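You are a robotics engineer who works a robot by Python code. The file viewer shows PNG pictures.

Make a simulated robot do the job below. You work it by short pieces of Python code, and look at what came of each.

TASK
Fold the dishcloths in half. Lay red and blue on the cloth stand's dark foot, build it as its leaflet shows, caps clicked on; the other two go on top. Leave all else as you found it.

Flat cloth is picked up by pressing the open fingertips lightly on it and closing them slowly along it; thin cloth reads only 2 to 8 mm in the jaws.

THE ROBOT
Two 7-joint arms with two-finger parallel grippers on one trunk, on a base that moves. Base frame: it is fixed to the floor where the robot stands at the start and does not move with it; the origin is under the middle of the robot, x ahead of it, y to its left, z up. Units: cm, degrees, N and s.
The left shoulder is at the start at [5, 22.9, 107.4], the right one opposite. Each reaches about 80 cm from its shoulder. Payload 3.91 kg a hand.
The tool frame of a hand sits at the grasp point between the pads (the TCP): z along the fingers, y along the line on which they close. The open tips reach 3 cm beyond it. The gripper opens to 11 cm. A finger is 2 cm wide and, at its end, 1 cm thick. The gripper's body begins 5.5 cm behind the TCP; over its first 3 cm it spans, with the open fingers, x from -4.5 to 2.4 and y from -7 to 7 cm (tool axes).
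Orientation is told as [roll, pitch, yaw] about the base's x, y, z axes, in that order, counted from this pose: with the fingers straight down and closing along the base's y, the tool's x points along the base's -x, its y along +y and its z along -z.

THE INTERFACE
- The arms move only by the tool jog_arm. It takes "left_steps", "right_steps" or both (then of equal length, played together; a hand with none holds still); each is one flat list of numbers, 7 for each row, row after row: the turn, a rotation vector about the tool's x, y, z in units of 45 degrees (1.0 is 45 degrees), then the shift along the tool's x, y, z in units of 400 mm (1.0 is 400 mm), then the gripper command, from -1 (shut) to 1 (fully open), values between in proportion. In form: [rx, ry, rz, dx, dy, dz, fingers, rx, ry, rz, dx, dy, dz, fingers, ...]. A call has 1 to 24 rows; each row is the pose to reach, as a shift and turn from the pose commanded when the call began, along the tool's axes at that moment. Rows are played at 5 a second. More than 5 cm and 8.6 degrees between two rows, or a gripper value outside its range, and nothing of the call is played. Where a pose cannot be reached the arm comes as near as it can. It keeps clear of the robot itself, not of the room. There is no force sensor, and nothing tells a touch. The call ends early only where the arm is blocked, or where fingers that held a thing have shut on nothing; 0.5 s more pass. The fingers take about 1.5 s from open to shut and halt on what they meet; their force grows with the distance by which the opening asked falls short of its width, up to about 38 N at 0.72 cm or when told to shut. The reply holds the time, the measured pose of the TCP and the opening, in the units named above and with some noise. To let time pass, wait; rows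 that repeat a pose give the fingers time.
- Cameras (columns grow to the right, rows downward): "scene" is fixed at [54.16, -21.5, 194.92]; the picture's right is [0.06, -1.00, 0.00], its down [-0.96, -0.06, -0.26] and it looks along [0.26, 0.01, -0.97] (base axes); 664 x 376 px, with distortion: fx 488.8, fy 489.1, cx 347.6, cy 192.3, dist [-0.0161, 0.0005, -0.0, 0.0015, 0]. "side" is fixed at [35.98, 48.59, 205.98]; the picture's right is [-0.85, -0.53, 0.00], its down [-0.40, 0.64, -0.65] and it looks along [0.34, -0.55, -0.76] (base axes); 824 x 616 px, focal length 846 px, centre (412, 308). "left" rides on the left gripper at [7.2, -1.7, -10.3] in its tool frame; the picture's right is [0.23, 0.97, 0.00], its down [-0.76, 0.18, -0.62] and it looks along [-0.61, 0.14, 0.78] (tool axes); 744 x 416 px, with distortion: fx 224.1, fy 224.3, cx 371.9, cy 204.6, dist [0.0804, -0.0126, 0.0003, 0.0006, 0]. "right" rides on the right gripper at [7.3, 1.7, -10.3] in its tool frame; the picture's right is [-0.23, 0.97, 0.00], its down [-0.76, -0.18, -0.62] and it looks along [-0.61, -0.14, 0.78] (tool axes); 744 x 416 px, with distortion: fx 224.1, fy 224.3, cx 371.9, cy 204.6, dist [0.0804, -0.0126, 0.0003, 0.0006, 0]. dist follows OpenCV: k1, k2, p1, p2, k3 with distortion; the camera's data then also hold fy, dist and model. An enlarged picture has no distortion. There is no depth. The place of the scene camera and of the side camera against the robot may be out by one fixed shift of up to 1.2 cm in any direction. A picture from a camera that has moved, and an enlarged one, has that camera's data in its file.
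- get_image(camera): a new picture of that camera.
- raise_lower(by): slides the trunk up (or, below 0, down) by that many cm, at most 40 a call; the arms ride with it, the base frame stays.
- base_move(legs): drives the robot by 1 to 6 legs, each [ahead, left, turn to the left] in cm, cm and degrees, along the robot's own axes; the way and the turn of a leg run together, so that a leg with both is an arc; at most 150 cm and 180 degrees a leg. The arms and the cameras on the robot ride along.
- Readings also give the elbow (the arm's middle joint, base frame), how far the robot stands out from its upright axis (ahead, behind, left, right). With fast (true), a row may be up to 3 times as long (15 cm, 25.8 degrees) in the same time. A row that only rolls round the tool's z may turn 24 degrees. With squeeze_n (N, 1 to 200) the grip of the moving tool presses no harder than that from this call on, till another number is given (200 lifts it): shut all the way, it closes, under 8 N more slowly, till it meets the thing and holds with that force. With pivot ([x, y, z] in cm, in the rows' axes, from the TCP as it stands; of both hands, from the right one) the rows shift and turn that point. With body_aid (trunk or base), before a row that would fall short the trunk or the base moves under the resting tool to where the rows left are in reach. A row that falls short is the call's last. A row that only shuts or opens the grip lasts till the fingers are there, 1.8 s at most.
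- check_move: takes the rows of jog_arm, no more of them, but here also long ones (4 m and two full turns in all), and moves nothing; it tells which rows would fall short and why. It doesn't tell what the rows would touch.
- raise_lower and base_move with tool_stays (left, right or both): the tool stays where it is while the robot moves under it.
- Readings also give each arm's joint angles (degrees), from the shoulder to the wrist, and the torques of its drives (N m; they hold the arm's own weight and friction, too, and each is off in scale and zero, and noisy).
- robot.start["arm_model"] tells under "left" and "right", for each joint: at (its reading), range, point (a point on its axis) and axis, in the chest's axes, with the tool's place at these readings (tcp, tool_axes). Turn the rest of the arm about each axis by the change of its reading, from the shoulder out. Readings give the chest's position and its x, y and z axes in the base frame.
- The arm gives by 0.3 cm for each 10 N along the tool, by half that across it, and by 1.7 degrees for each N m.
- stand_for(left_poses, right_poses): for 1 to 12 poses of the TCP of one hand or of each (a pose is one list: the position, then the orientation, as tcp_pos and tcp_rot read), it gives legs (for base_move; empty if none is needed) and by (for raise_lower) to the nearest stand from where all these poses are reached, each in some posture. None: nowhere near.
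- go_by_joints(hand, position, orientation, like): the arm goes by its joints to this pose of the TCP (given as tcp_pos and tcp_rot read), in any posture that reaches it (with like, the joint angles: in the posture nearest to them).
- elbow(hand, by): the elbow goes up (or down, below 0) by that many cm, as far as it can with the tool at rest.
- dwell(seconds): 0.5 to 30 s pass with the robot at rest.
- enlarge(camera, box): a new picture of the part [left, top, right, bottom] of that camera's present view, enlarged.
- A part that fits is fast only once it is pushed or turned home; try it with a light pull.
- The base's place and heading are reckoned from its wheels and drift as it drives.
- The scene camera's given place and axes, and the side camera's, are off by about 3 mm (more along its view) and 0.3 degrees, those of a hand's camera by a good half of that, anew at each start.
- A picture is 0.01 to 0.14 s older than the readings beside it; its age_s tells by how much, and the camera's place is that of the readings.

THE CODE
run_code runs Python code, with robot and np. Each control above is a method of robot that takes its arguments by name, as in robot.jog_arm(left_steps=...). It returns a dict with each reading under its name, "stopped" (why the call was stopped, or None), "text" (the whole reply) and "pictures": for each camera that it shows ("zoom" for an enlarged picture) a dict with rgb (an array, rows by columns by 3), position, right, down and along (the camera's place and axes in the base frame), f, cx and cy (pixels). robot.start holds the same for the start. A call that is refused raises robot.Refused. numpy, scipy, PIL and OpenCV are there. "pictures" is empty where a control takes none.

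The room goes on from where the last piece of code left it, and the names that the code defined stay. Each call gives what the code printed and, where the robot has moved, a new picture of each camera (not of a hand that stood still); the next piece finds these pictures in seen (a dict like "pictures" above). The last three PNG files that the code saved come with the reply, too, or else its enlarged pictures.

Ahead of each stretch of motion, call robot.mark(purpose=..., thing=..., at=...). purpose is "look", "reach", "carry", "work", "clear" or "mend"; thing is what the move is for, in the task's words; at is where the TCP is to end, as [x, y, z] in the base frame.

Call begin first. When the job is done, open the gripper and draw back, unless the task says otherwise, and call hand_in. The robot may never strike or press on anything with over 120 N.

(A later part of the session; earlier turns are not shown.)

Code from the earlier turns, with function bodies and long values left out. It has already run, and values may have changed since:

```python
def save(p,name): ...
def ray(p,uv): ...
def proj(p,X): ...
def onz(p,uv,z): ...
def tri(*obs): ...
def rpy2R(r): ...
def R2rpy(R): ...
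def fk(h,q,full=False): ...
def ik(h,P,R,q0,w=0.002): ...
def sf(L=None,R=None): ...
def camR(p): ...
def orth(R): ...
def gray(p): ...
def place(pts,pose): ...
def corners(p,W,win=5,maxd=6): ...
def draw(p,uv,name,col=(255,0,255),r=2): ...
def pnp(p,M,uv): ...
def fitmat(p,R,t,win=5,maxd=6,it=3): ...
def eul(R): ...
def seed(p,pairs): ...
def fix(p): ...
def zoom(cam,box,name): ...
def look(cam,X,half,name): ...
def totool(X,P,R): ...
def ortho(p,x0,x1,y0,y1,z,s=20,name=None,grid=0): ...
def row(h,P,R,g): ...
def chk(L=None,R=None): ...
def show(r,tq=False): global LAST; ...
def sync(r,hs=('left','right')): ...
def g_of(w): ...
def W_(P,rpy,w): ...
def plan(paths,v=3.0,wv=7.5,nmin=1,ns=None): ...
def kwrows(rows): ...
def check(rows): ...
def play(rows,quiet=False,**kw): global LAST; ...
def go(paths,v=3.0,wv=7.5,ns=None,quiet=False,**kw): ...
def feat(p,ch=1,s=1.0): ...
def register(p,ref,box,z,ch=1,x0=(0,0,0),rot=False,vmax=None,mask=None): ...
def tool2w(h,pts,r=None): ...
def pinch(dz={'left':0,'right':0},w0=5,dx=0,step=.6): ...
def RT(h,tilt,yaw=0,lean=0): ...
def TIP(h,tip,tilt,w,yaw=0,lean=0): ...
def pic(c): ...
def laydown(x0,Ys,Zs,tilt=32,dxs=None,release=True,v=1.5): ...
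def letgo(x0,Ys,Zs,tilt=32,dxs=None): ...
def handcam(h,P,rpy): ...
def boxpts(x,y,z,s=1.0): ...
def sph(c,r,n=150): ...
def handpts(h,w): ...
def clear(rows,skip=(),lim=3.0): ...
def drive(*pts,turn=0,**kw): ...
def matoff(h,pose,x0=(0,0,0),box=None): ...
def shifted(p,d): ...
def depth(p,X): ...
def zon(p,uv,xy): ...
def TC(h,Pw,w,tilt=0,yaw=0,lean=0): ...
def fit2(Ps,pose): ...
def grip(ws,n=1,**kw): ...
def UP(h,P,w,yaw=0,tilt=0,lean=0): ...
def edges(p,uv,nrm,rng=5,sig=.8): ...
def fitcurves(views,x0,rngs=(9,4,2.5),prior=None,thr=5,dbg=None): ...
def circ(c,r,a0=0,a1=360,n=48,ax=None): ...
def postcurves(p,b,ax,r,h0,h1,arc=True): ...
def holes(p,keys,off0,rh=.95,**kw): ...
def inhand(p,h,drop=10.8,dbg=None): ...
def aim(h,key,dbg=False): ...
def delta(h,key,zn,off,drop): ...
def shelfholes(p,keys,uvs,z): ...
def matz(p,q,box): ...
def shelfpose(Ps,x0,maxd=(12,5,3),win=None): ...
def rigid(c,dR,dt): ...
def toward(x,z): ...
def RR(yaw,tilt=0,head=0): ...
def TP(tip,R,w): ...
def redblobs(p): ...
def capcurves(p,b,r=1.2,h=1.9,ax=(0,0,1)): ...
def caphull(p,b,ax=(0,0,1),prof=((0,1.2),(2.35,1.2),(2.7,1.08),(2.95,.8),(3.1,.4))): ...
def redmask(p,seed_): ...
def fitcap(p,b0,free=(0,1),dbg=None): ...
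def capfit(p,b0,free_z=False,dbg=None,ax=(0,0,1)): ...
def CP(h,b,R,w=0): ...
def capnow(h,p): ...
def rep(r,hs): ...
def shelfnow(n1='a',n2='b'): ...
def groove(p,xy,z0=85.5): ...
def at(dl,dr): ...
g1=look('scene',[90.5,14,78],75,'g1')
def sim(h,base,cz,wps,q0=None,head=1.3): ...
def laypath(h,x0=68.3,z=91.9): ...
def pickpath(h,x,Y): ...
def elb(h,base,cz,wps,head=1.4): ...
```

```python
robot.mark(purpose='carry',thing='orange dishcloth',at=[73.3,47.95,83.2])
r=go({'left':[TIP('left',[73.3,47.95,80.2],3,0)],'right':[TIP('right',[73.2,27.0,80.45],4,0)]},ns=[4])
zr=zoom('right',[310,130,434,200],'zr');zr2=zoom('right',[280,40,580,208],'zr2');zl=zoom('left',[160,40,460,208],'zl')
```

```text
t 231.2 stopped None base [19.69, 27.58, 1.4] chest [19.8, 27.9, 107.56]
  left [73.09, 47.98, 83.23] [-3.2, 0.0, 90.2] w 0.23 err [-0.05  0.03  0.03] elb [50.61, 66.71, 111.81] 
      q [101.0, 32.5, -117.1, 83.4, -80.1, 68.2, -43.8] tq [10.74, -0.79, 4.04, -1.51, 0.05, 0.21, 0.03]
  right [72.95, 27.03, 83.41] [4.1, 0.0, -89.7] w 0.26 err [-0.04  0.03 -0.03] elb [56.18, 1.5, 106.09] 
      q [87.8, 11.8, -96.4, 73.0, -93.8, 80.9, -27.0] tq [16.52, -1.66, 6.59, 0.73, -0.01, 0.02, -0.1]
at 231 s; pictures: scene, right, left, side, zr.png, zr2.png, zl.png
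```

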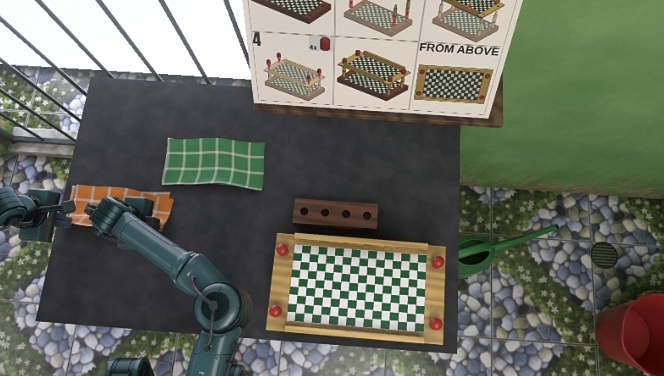

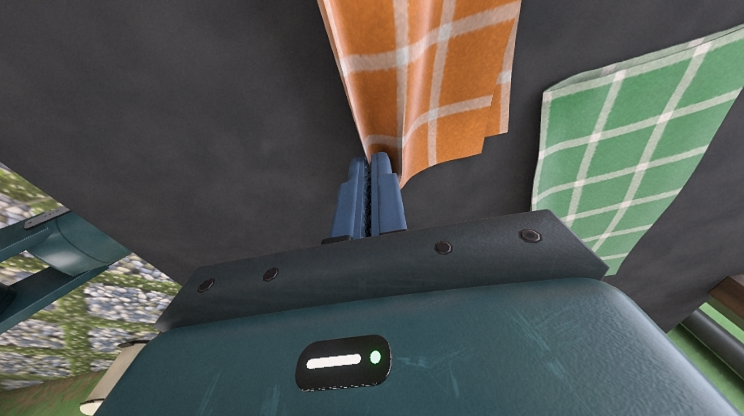

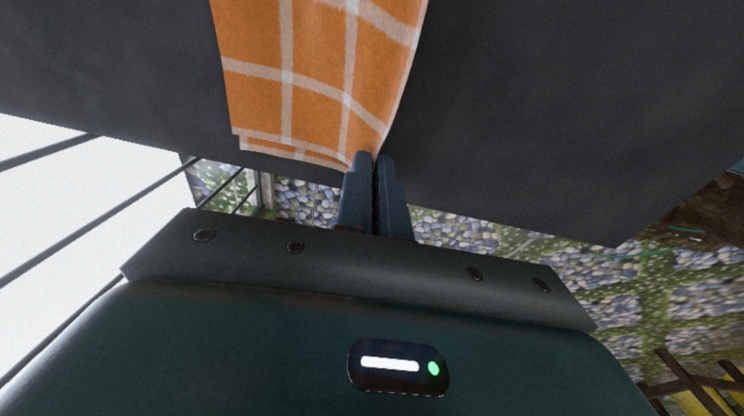

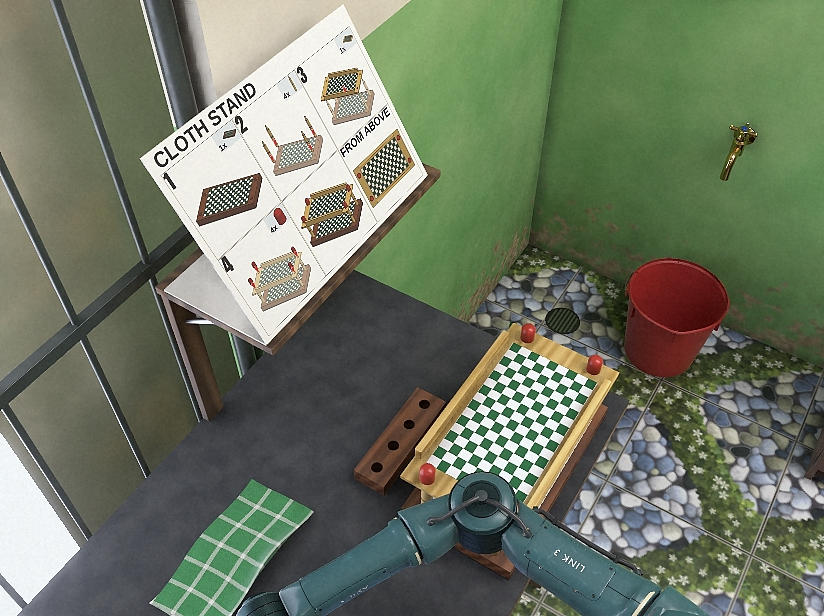

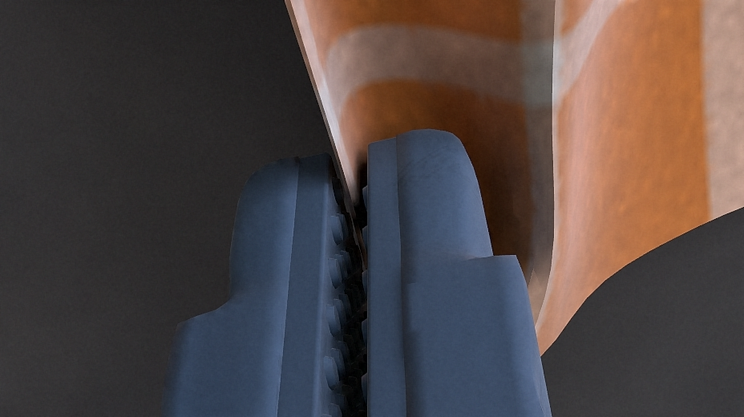

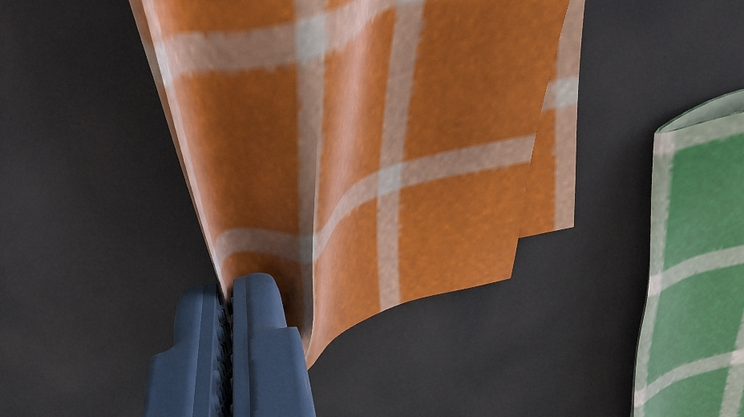

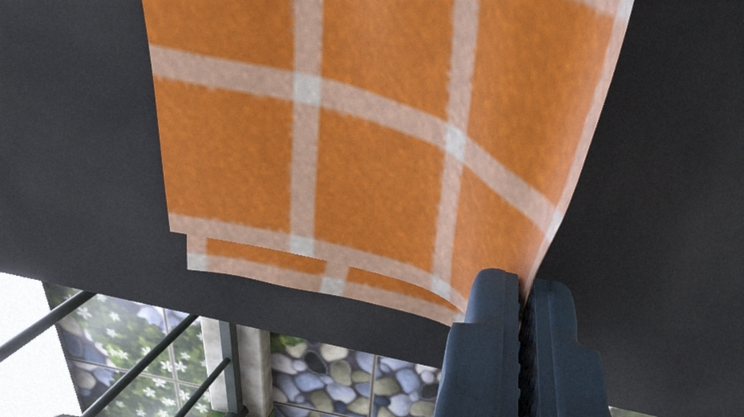

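```python
YO={'left':47.95,'right':27.0};DZ={'left':0,'right':.27}
robot.mark(purpose='carry',thing='orange dishcloth',at=[67.6,47.95,110.4])
pth={h:[TIP(h,[x,YO[h],z+DZ[h]],t,0) for x,z,t in[(76.3,86.3,7),(77.3,91.5,10),(73.5,101,12),(68.3,107.5,14)]] for h in YO}
r=go(pth,v=[1.8,1.8,2.6,2.2])
s=look('scene',[70,36,101],75,'g4');zr=zoom('right',[200,0,560,201],'zr');zl=zoom('left',[180,0,540,201],'zl')
```

```text
t 234.7 stopped None base [19.7, 27.58, 1.4] chest [19.8, 27.89, 107.62]
  left [67.52, 48.01, 110.43] [-13.7, 0.2, 89.7] w 0.23 err [-0.05  0.06  0.02] elb [43.11, 69.9, 123.39] 
      q [130.6, 40.2, -106.3, 94.6, -69.4, 89.7, -40.1] tq [8.51, -2.57, 3.97, -2.96, -0.03, 0.08, 0.03]
  right [67.53, 27.09, 110.66] [13.9, -0.2, -89.8] w 0.26 err [-0.04  0.09 -0.02] elb [53.09, 0.0, 120.58] 
      q [114.8, 14.4, -83.5, 82.3, -80.8, 100.8, -19.5] tq [13.79, 0.35, 6.37, -0.71, -0.04, -0.1, -0.15]
at 235 s; pictures: scene, right, left, side, g4.png, zr.png, zl.png
```

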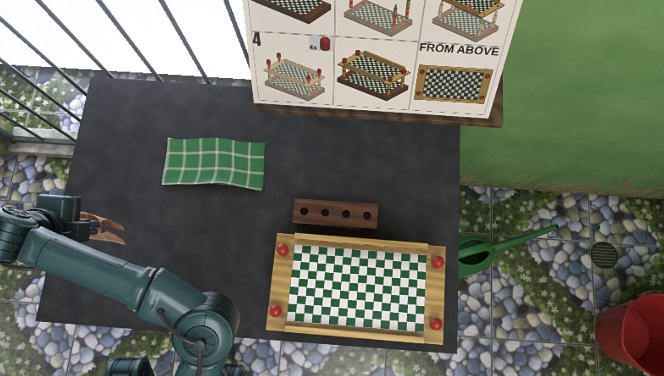

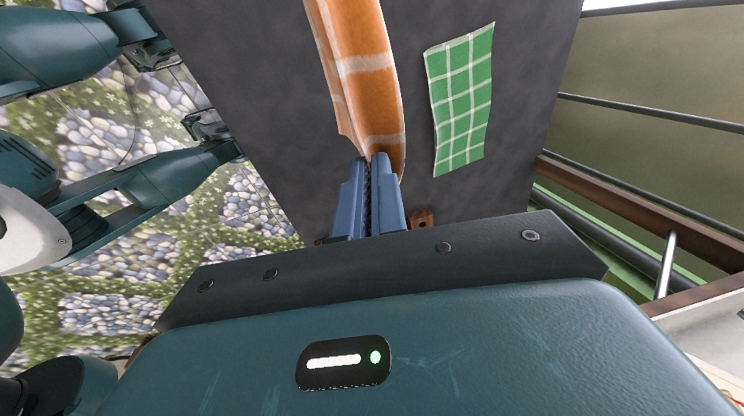

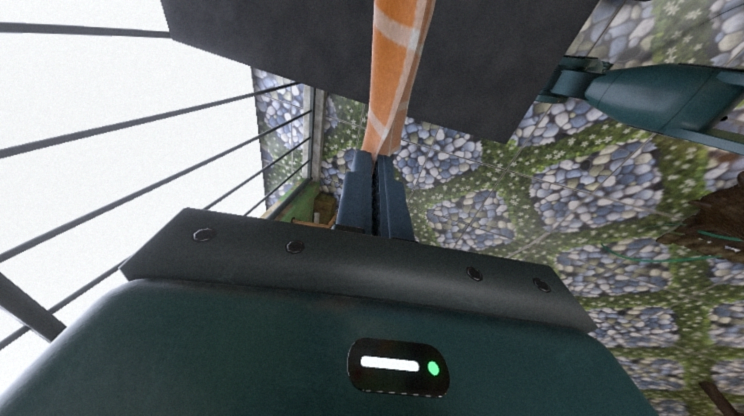

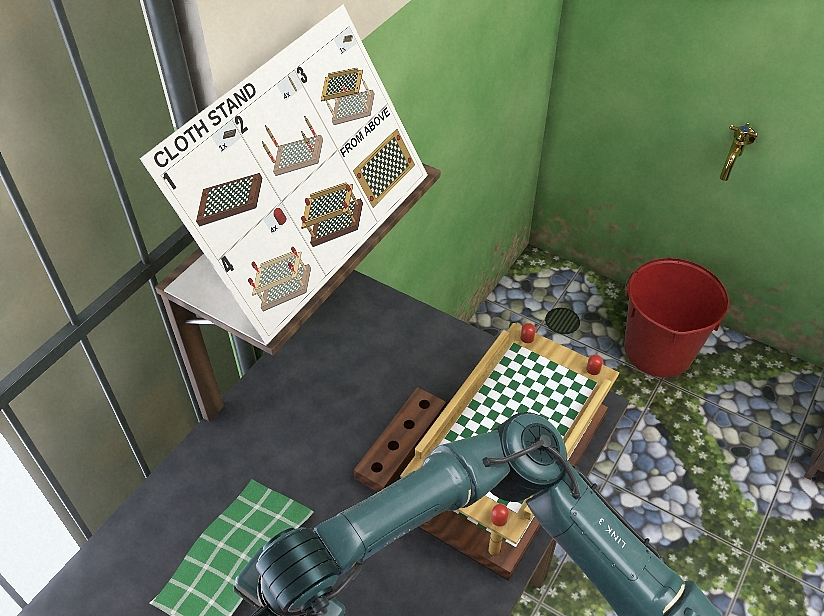

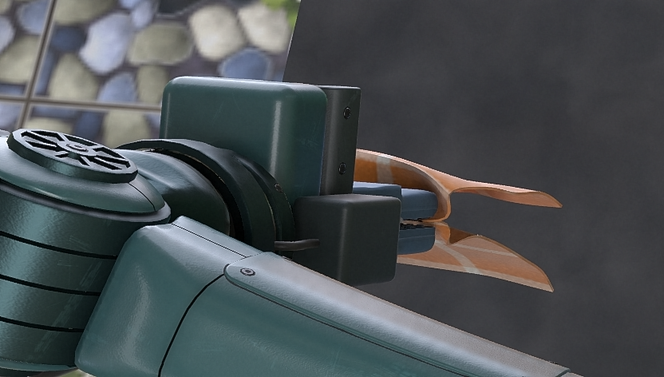

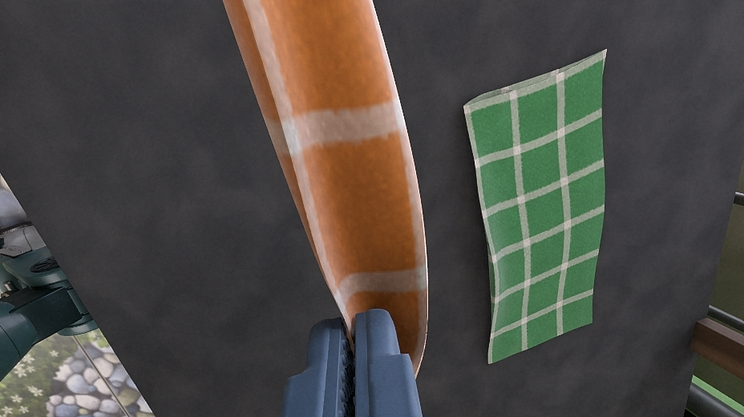

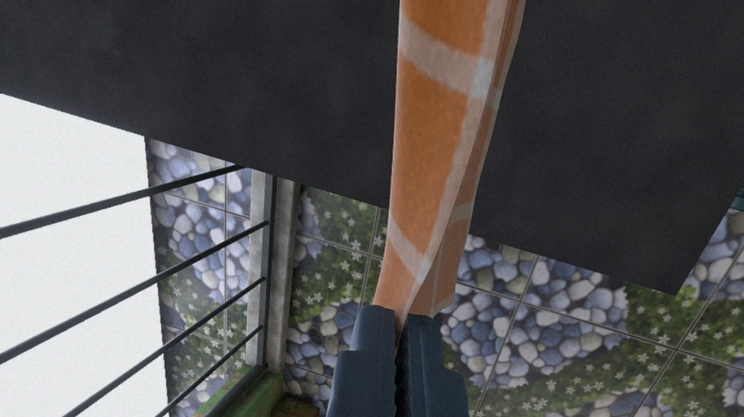

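```python
pr=pic('right');off=np.array([.38,1.4,.2]);q=dict(pr);q['position']=np.array(pr['position'])-off
print(tri((s,(553,291)),(q,(339,134))))
for z in(96,97,98,99): print(z,onz(s,(562,207),z).round(1),onz(s,(553,291),z).round(1))
```

```text
(array([66.77, 24.73, 96.4 ]), [0.01, 0.01])
96 [70.8 25.2 96. ] [66.8 24.9 96. ]
97 [70.6 24.8 97. ] [66.7 24.5 97. ]
98 [70.5 24.3 98. ] [66.6 24.  98. ]
99 [70.3 23.8 99. ] [66.4 23.5 99. ]
at 237 s; pictures: none, as the robot has not moved
```

```python
robot.mark(purpose='carry',thing='orange dishcloth',at=[67.4,0.4,110.4])
r=drive((19.5,-20))
s=look('scene',[66,-10,99],95,'g4');sd=look('side',[66,-10,99],130,'g5')
print(matoff('right',[61.66,-22.93,91.53,-.87],x0=np.array([.4,1.2,.2])))
```

```text
t 241.8 stopped None base [19.25, -19.56, 1.7] chest [19.35, -19.67, 107.61]
  left [67.05, 0.51, 110.44] [-13.7, 0.1, 89.9] w 0.23 err [0. 0. 0.] elb [42.61, 22.4, 123.41] 
      q [130.5, 40.2, -106.3, 94.6, -69.4, 89.6, -40.1] tq [8.89, -1.9, 3.96, -2.55, -0.21, -0.03, 0.08]
  right [67.18, -20.42, 110.67] [13.8, -0.2, -89.7] w 0.26 err [0. 0. 0.] elb [52.81, -47.51, 120.61] 
      q [114.7, 14.4, -83.6, 82.0, -80.8, 100.8, -19.7] tq [14.31, -0.46, 6.17, -1.08, -0.17, -0.05, -0.13]
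(array([-0.12,  1.32, -0.14]), array([0.15, 0.16, 1.18]), 89, 0.14)
at 242 s; pictures: scene, right, left, side, g4.png, g5.png
```

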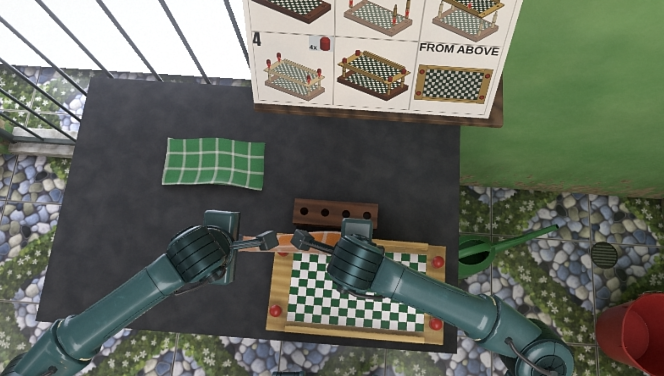

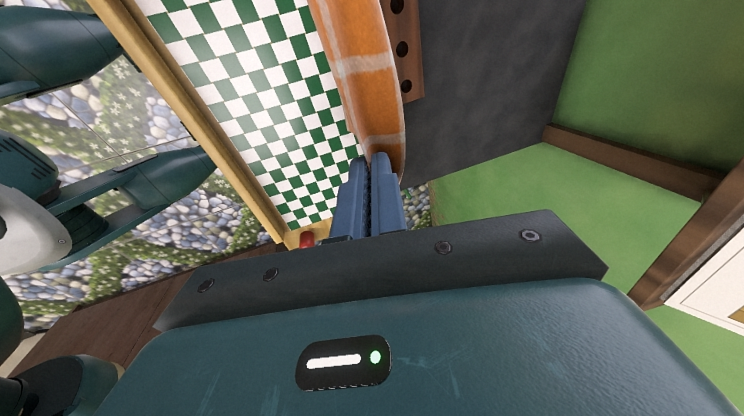

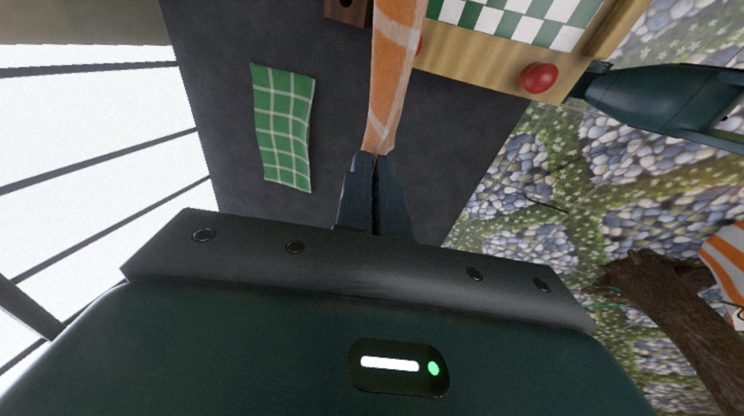

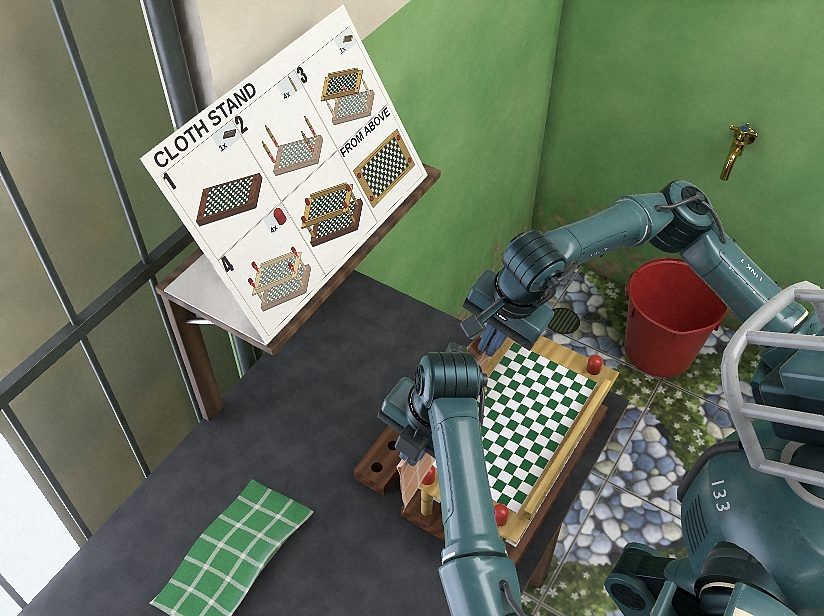

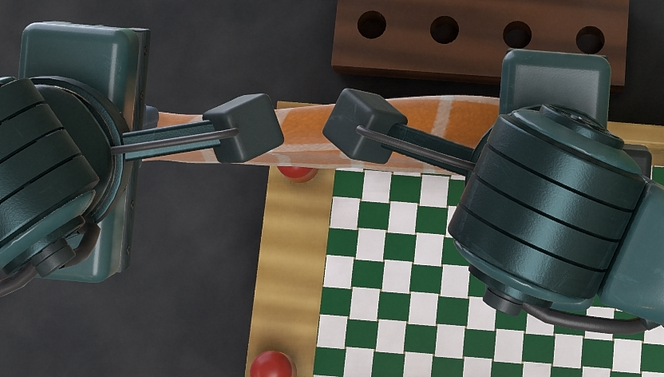

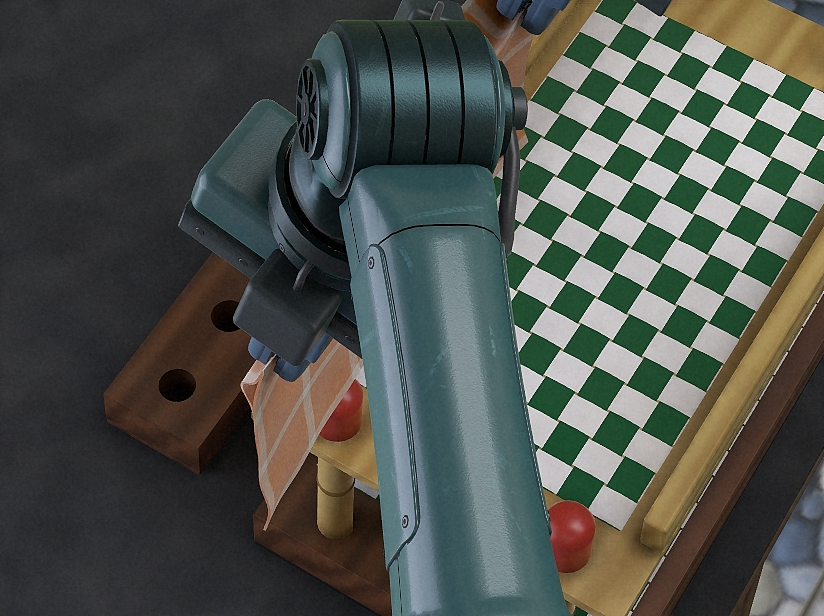

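```python
print('L',register(pic('left'),g1,(86,96,3,26),78.0,0,x0=(0,.9,0),vmax=200))
YS={'left':-11.13,'right':-32.06};ZS={'left':91.68,'right':91.9};DX={'left':-.1,'right':.05}
def PW(prof): return {h:[TIP(h,[p[0]+DX[h],YS[h]+(p[4] if len(p)>4 else 0),ZS[h]+p[1]],p[2],p[3]) for p in prof] for h in YS}
down=PW([(66.9,15.4,12,0,1.2),(66.7,13.6,10,0),(67.3,11.9,8,0),(68.4,10.9,8,0)])
rows=plan(down,v=[2.4,1.3,1.0,.8]);print(len(rows['left']),check(rows),clear(rows))
lay=PW([(65.7,8.6,10,0),(62.4,5.7,13,0),(59.4,2.7,17,0),(57.0,.95,20,0),(56.6,1.5,19,2.2),(55.8,4.3,15,3.4)])
for h in YS: print(h,sim(h,(19.35,-19.67),107.6,down[h]+lay[h],head=1.7)[:3])
```

```text
L (array([ 0.29,  1.7 , -0.08,  0.  ,  0.  ,  0.  ]), 0.5629359337299998)
11 every row is in reach {}
left (15, 4, 0.0)
right (9, 4, 0.0)
at 243 s; pictures: scene, side
```

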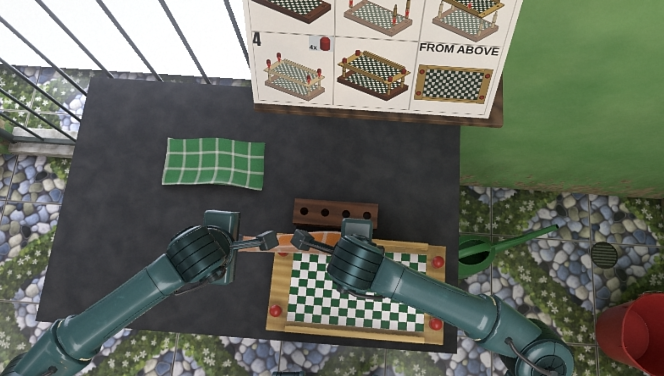

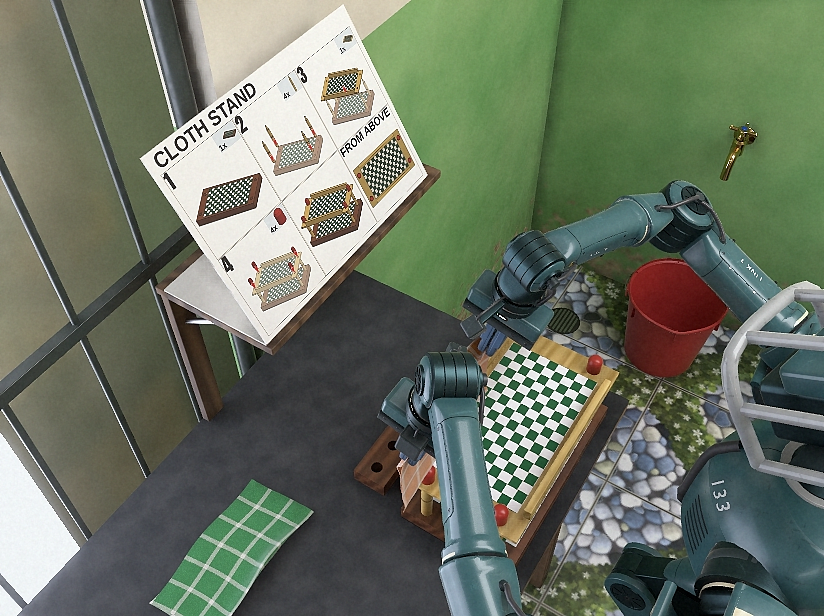

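```python
robot.mark(purpose='carry',thing='orange dishcloth',at=[67.9,-11.13,105.55])
r=play(rows)
s=look('scene',[64,-23,95],95,'g4');sd=look('side',[66,-20,96],130,'g5');zr=zoom('right',[200,0,560,201],'zr')
```

```text
t 245.3 stopped None base [19.25, -19.57, 1.7] chest [19.4, -19.7, 107.63]
  left [67.95, -11.16, 105.52] [-8.1, 0.2, 89.9] w 0.23 err [ 0.07 -0.03 -0.03] elb [48.38, 13.78, 123.3] 
      q [123.3, 22.0, -105.6, 87.1, -66.3, 85.7, -30.5] tq [9.76, 0.25, 3.6, -2.25, -0.15, 0.03, 0.12]
  right [68.0, -32.07, 105.69] [8.2, 0.0, -90.1] w 0.26 err [-0.03 -0.01 -0.08] elb [50.5, -57.3, 117.5] 
      q [111.3, 33.6, -88.3, 93.0, -78.6, 98.6, -28.0] tq [13.82, -1.76, 6.66, -0.36, -0.11, -0.04, -0.16]
at 246 s; pictures: scene, right, left, side, g4.png, g5.png, zr.png
```

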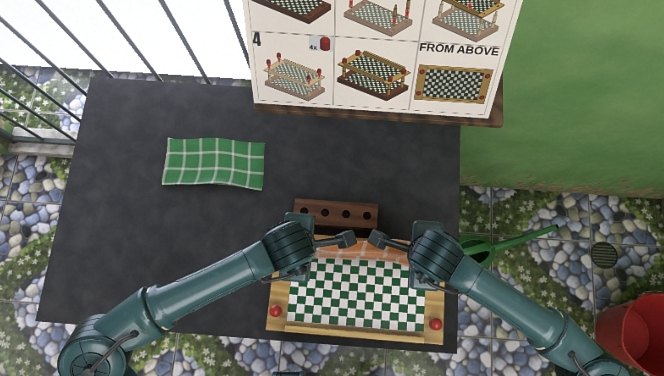

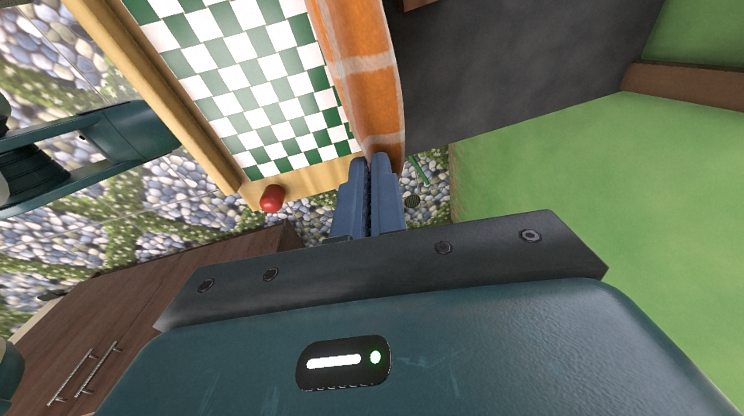

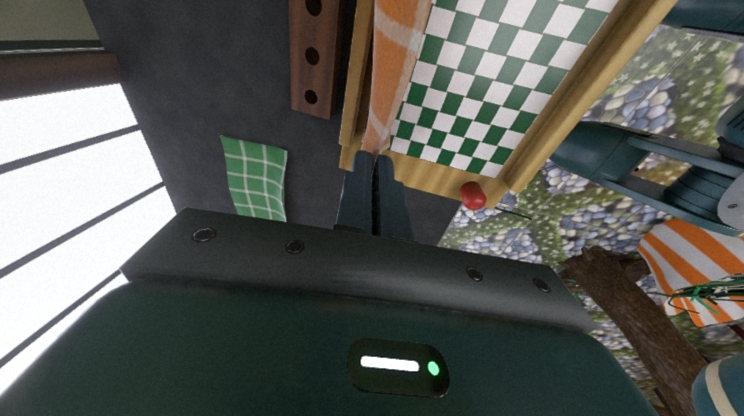

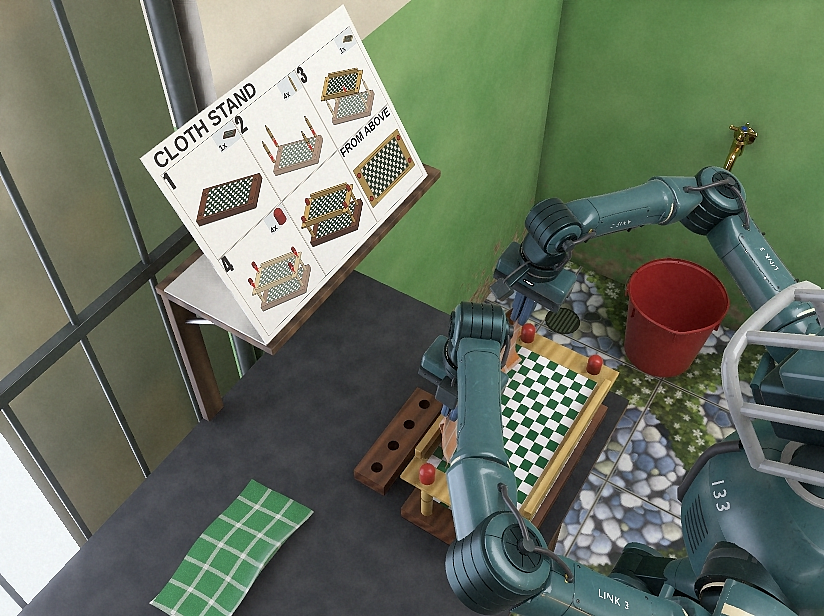

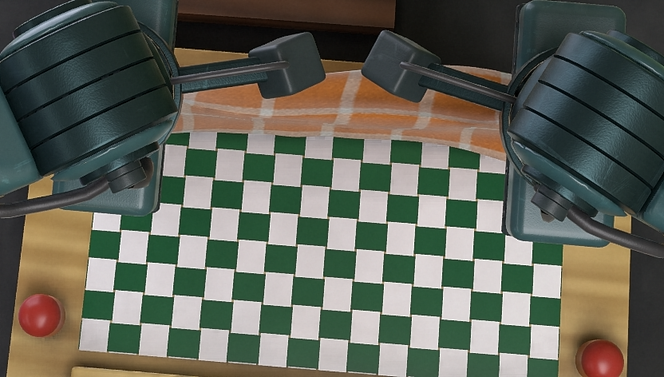

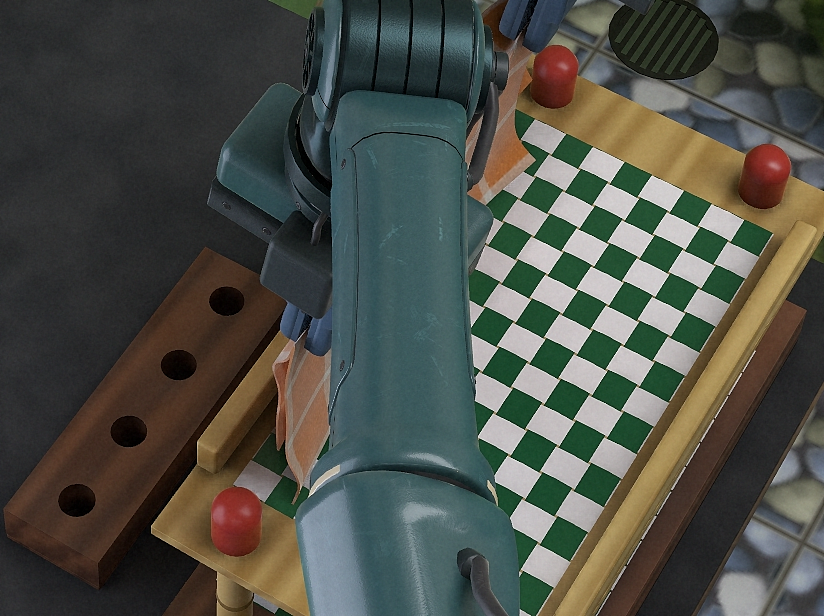

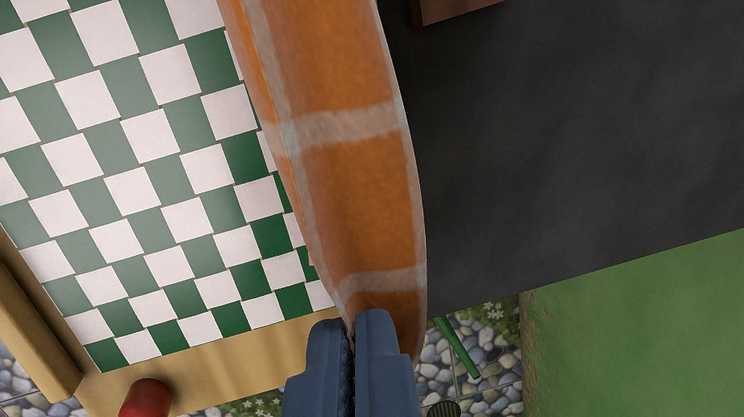

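```python
ortho(s,52,74,-40,-6,91.6,25,'o1.png',grid=2)
sd2=look('side',[66,-33,93],50,'g5');sd3=look('side',[67,-11,94],50,'g6')
print(onz(sd,(535,160),91.7),onz(sd,(293,503),91.7),onz(sd,(277,450),91.7))
q=dict(zr);q['position']=np.array(zr['position'])-np.array([-.0,1.32,-.14]);print(tri((sd,(535,160)),(q,(309,264))))
```

```text
[ 66.24 -34.39  91.7 ] [66.64 -9.7  91.7 ] [ 68.81 -11.83  91.7 ]
(array([ 66.99, -35.23,  90.09]), [0.45, 0.45])
at 247 s; pictures: o1.png, g5.png, g6.png
```

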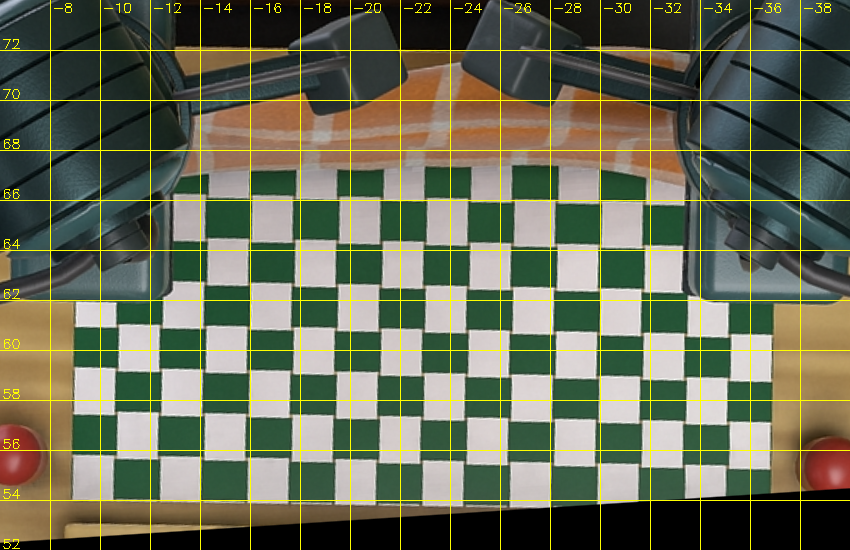

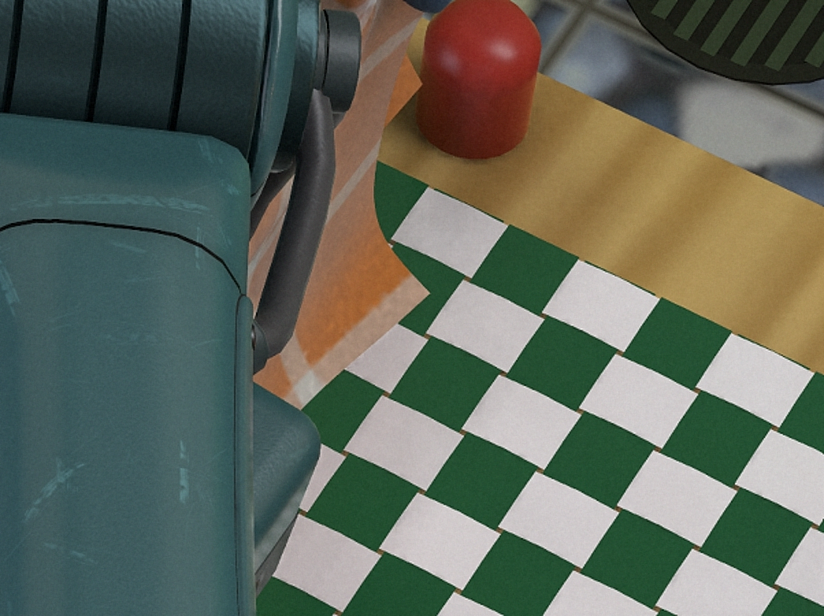

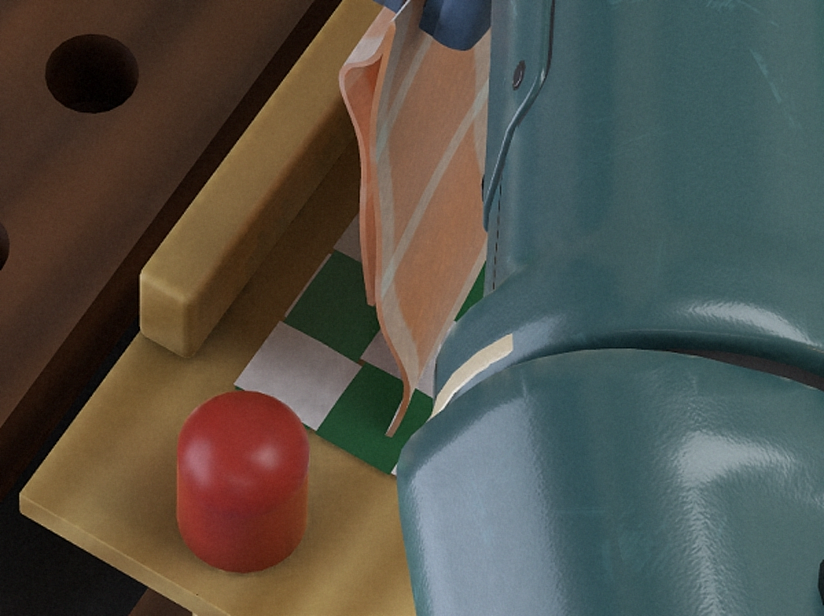

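```python
robot.mark(purpose='carry',thing='orange dishcloth',at=[56.1,-11.13,95.5])
lay=PW([(69.6,11.85,8,0),(67.0,10.85,9,0),(65.3,9.5,10,0),(62.3,6.3,13,0),(59.4,3.1,17,0),(57.2,1.05,20,0)])
r=go(lay,v=[.8,1.2,1.3,1.6,1.6,1.3])
s=look('scene',[62,-23,93],95,'g4');sd=look('side',[62,-20,93],130,'g5')
```

```text
t 250.3 stopped None base [19.25, -19.57, 1.7] chest [19.38, -19.7, 107.64]
  left [56.04, -11.17, 95.52] [-20.0, 0.1, 89.9] w 0.23 err [-0.03 -0.04 -0.03] elb [46.61, 17.0, 123.58] 
      q [126.1, 28.3, -112.8, 128.5, -87.9, 68.9, 5.6] tq [8.05, -0.46, 3.48, -2.36, -0.17, 0.3, 0.01]
  right [56.27, -32.04, 95.76] [20.0, 0.3, -90.0] w 0.26 err [ 0.05  0.02 -0.01] elb [48.11, -62.1, 114.4] 
      q [106.9, 44.4, -93.6, 134.1, -95.6, 87.7, 1.3] tq [10.02, -2.51, 5.84, -0.79, -0.13, -0.02, -0.2]
at 250 s; pictures: scene, right, left, side, g4.png, g5.png
```

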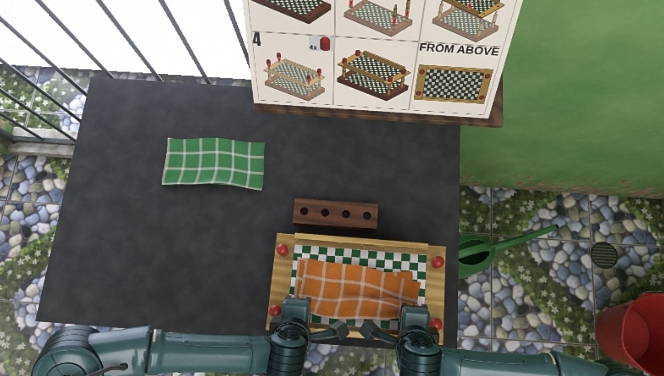

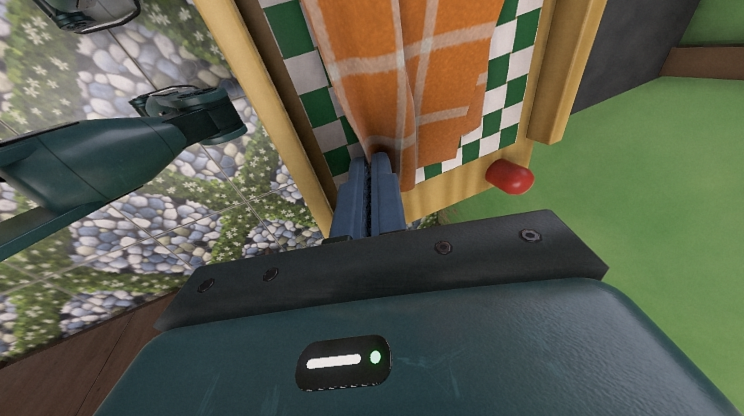

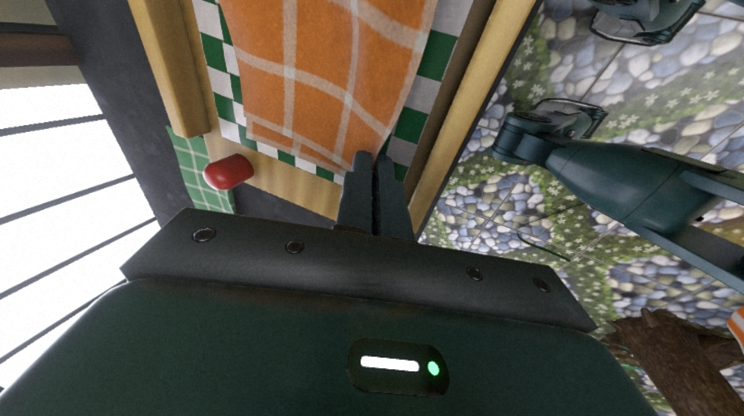

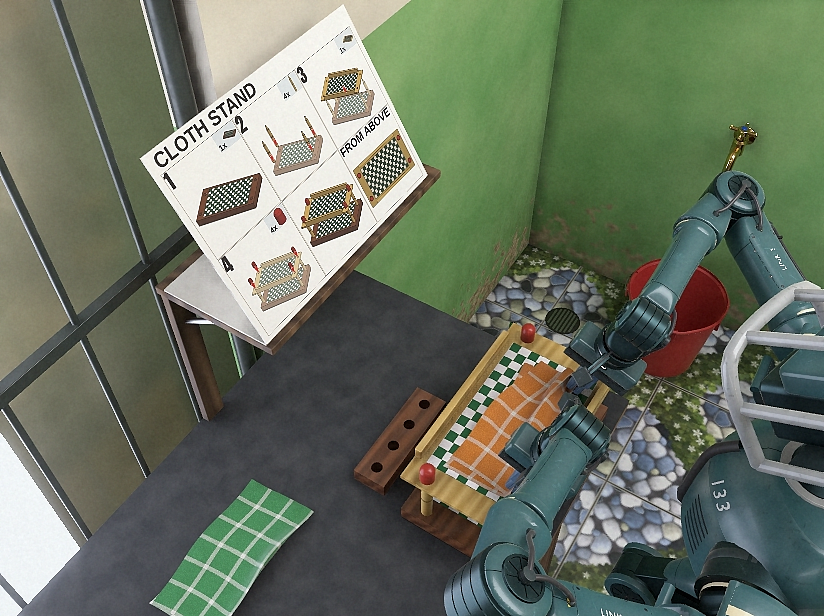

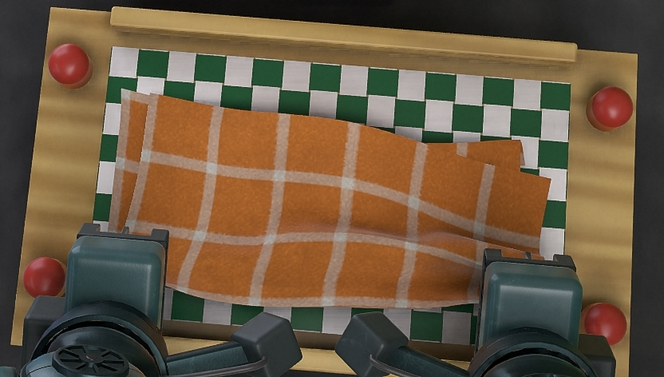

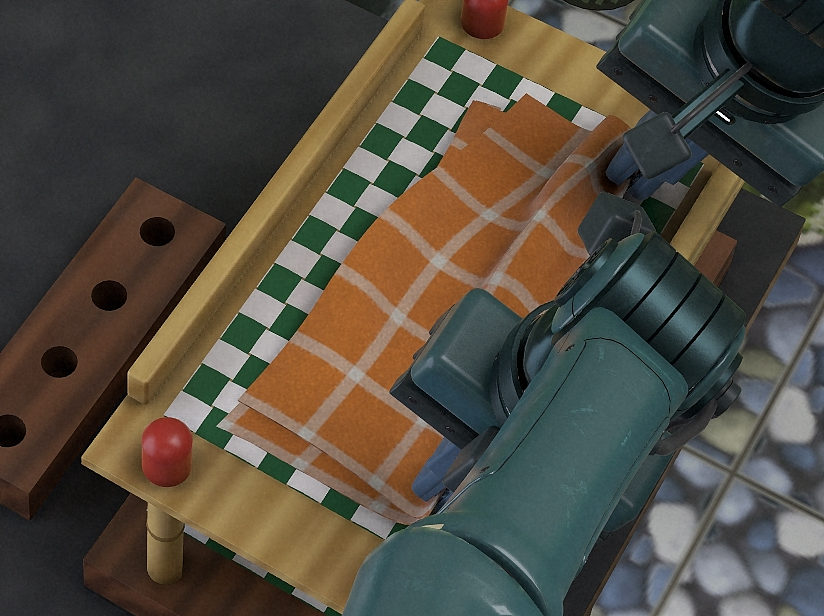

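```python
robot.mark(purpose='clear',thing='orange dishcloth',at=[55.2,-11.13,99])
rel={'left':[TIP('left',[56.6,YS['left'],ZS['left']+1.5],19,2.2),TIP('left',[55.9,YS['left'],ZS['left']+4.6],15,3.4)],
     'right':[TIP('right',[57.45,YS['right'],ZS['right']+1.3],20,2.6),TIP('right',[57.0,YS['right'],ZS['right']+4.6],15,3.4)]}
r=go(rel,ns=[3,3])
s=look('scene',[62,-23,93],95,'g4');sd=look('side',[62,-20,93],130,'g5')
```

```text
t 252.1 stopped None base [19.25, -19.57, 1.7] chest [19.37, -19.69, 107.64]
  left [55.13, -11.15, 99.17] [-15.2, 0.0, 89.9] w 3.37 err [ 0.01 -0.02 -0.01] elb [45.49, 17.82, 124.38] 
      q [128.4, 30.0, -107.8, 125.1, -76.4, 73.7, -1.5] tq [7.42, -0.63, 3.34, -2.54, -0.3, 0.1, 0.12]
  right [56.28, -32.1, 99.39] [15.0, -0.2, -90.0] w 3.4 err [ 0.06 -0.04 -0.01] elb [47.82, -61.8, 115.81] 
      q [110.0, 43.7, -89.2, 128.5, -84.5, 91.6, -3.7] tq [9.91, -2.71, 5.69, -0.74, -0.26, -0.09, -0.12]
at 252 s; pictures: scene, right, left, side, g4.png, g5.png
```

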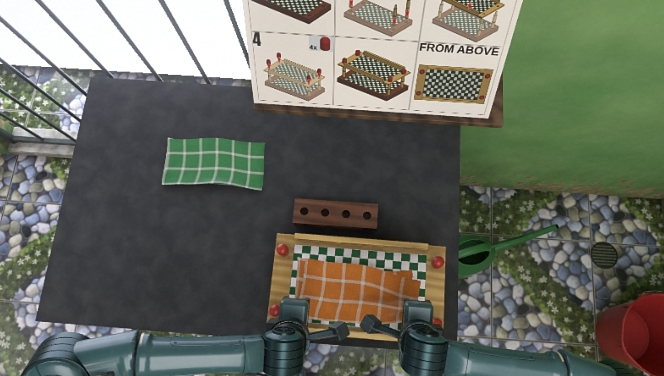

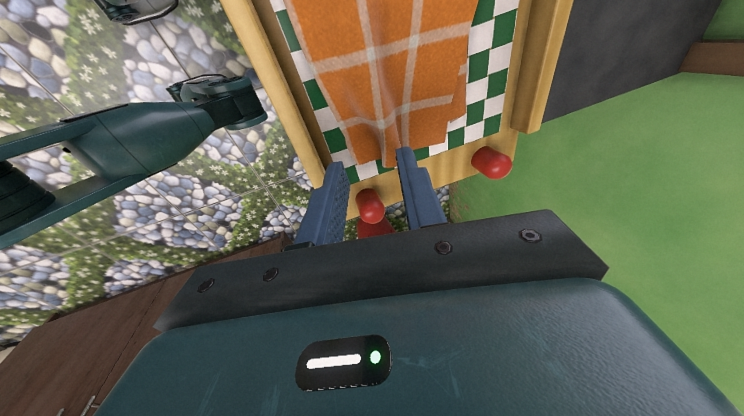

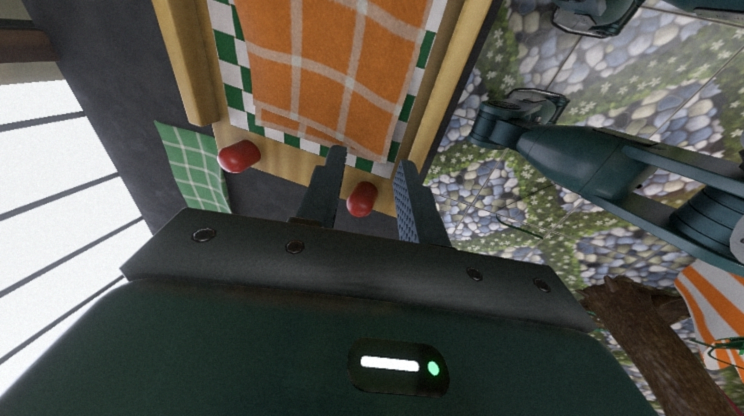

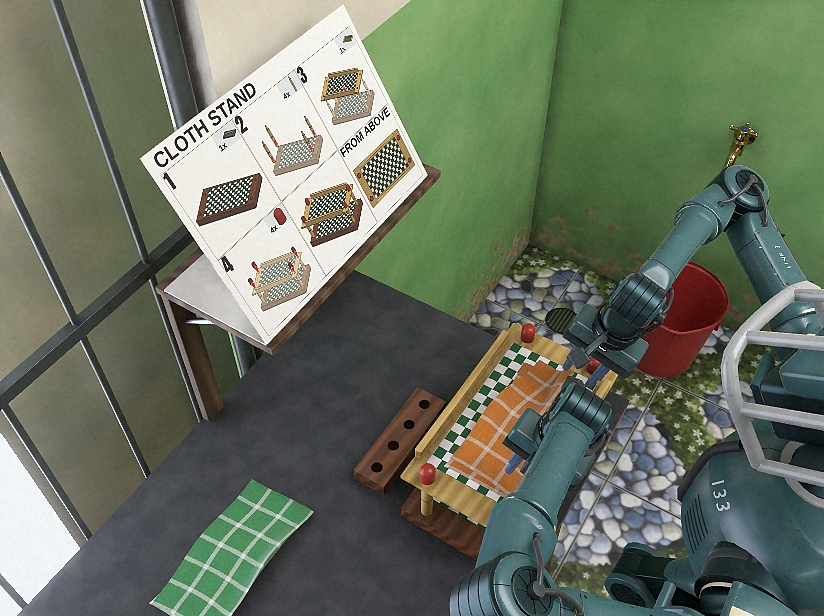

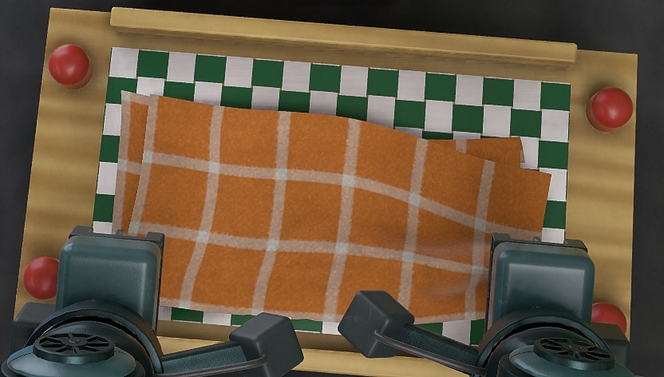

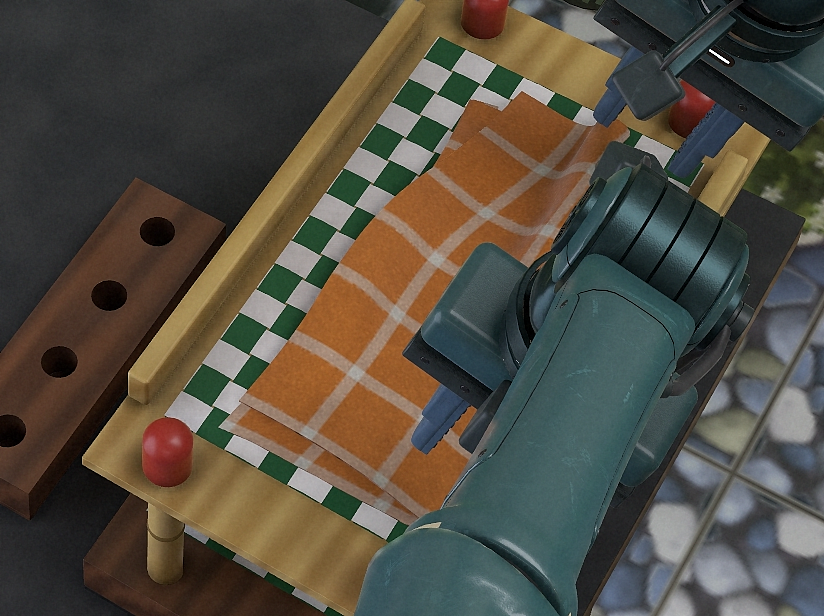

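```python
ortho(s,52,74,-40,-6,91.8,25,'o1.png',grid=2)
zr=zoom('right',[260,20,560,188],'zr');sd2=look('side',[61,-33,93],55,'g5')
print(matoff('right',[61.66,-22.93,91.53,-.87],x0=np.array([0,1.3,0])),matoff('left',[61.66,-22.93,91.53,-.87],x0=np.array([0,1.0,0])))
```

```text
Traceback (most recent call last):
  File "code123", line 3, in <module>
    print(matoff('right',[61.66,-22.93,91.53,-.87],x0=np.array([0,1.3,0])),matoff('left',[61.66,-22.93,91.53,-.87],x0=np.array([0,1.0,0])))
          ~~~~~~^^^^^^^^^^^^^^^^^^^^^^^^^^^^^^^^^^^^^^^^^^^^^^^^^^^^^^^^^^
  File "code37", line 7, in matoff
    R,t,n,e=fitmat(p,R0_,np.array(pose[:3])+x0,4 if box is None else 7,5 if box is None else 10)
            ~~~~~~^^^^^^^^^^^^^^^^^^^^^^^^^^^^^^^^^^^^^^^^^^^^^^^^^^^^^^^^^^^^^^^^^^^^^^^^^^^^^^
  File "code11", line 13, in fitmat
    R,t,e=pnp(p,CH[ok],uv[ok])
          ~~~^^^^^^^^^^^^^^^^^
  File "code11", line 6, in pnp
    rv,tv=cv2.solvePnPRefineLM(M.astype(float),uv.astype(float),K,D,rv,tv)
          ~~~~~~~~~~~~~~~~~~~~^^^^^^^^^^^^^^^^^^^^^^^^^^^^^^^^^^^^^^^^^^^^
cv2.error: OpenCV(4.12.0) /io/opencv/modules/calib3d/src/solvepnp.cpp:729: error: (-215:Assertion failed) !_rvec.empty() && !_tvec.empty() in function 'solvePnPRefine'
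at 252 s; pictures: o1.png, zr.png, g5.png
```

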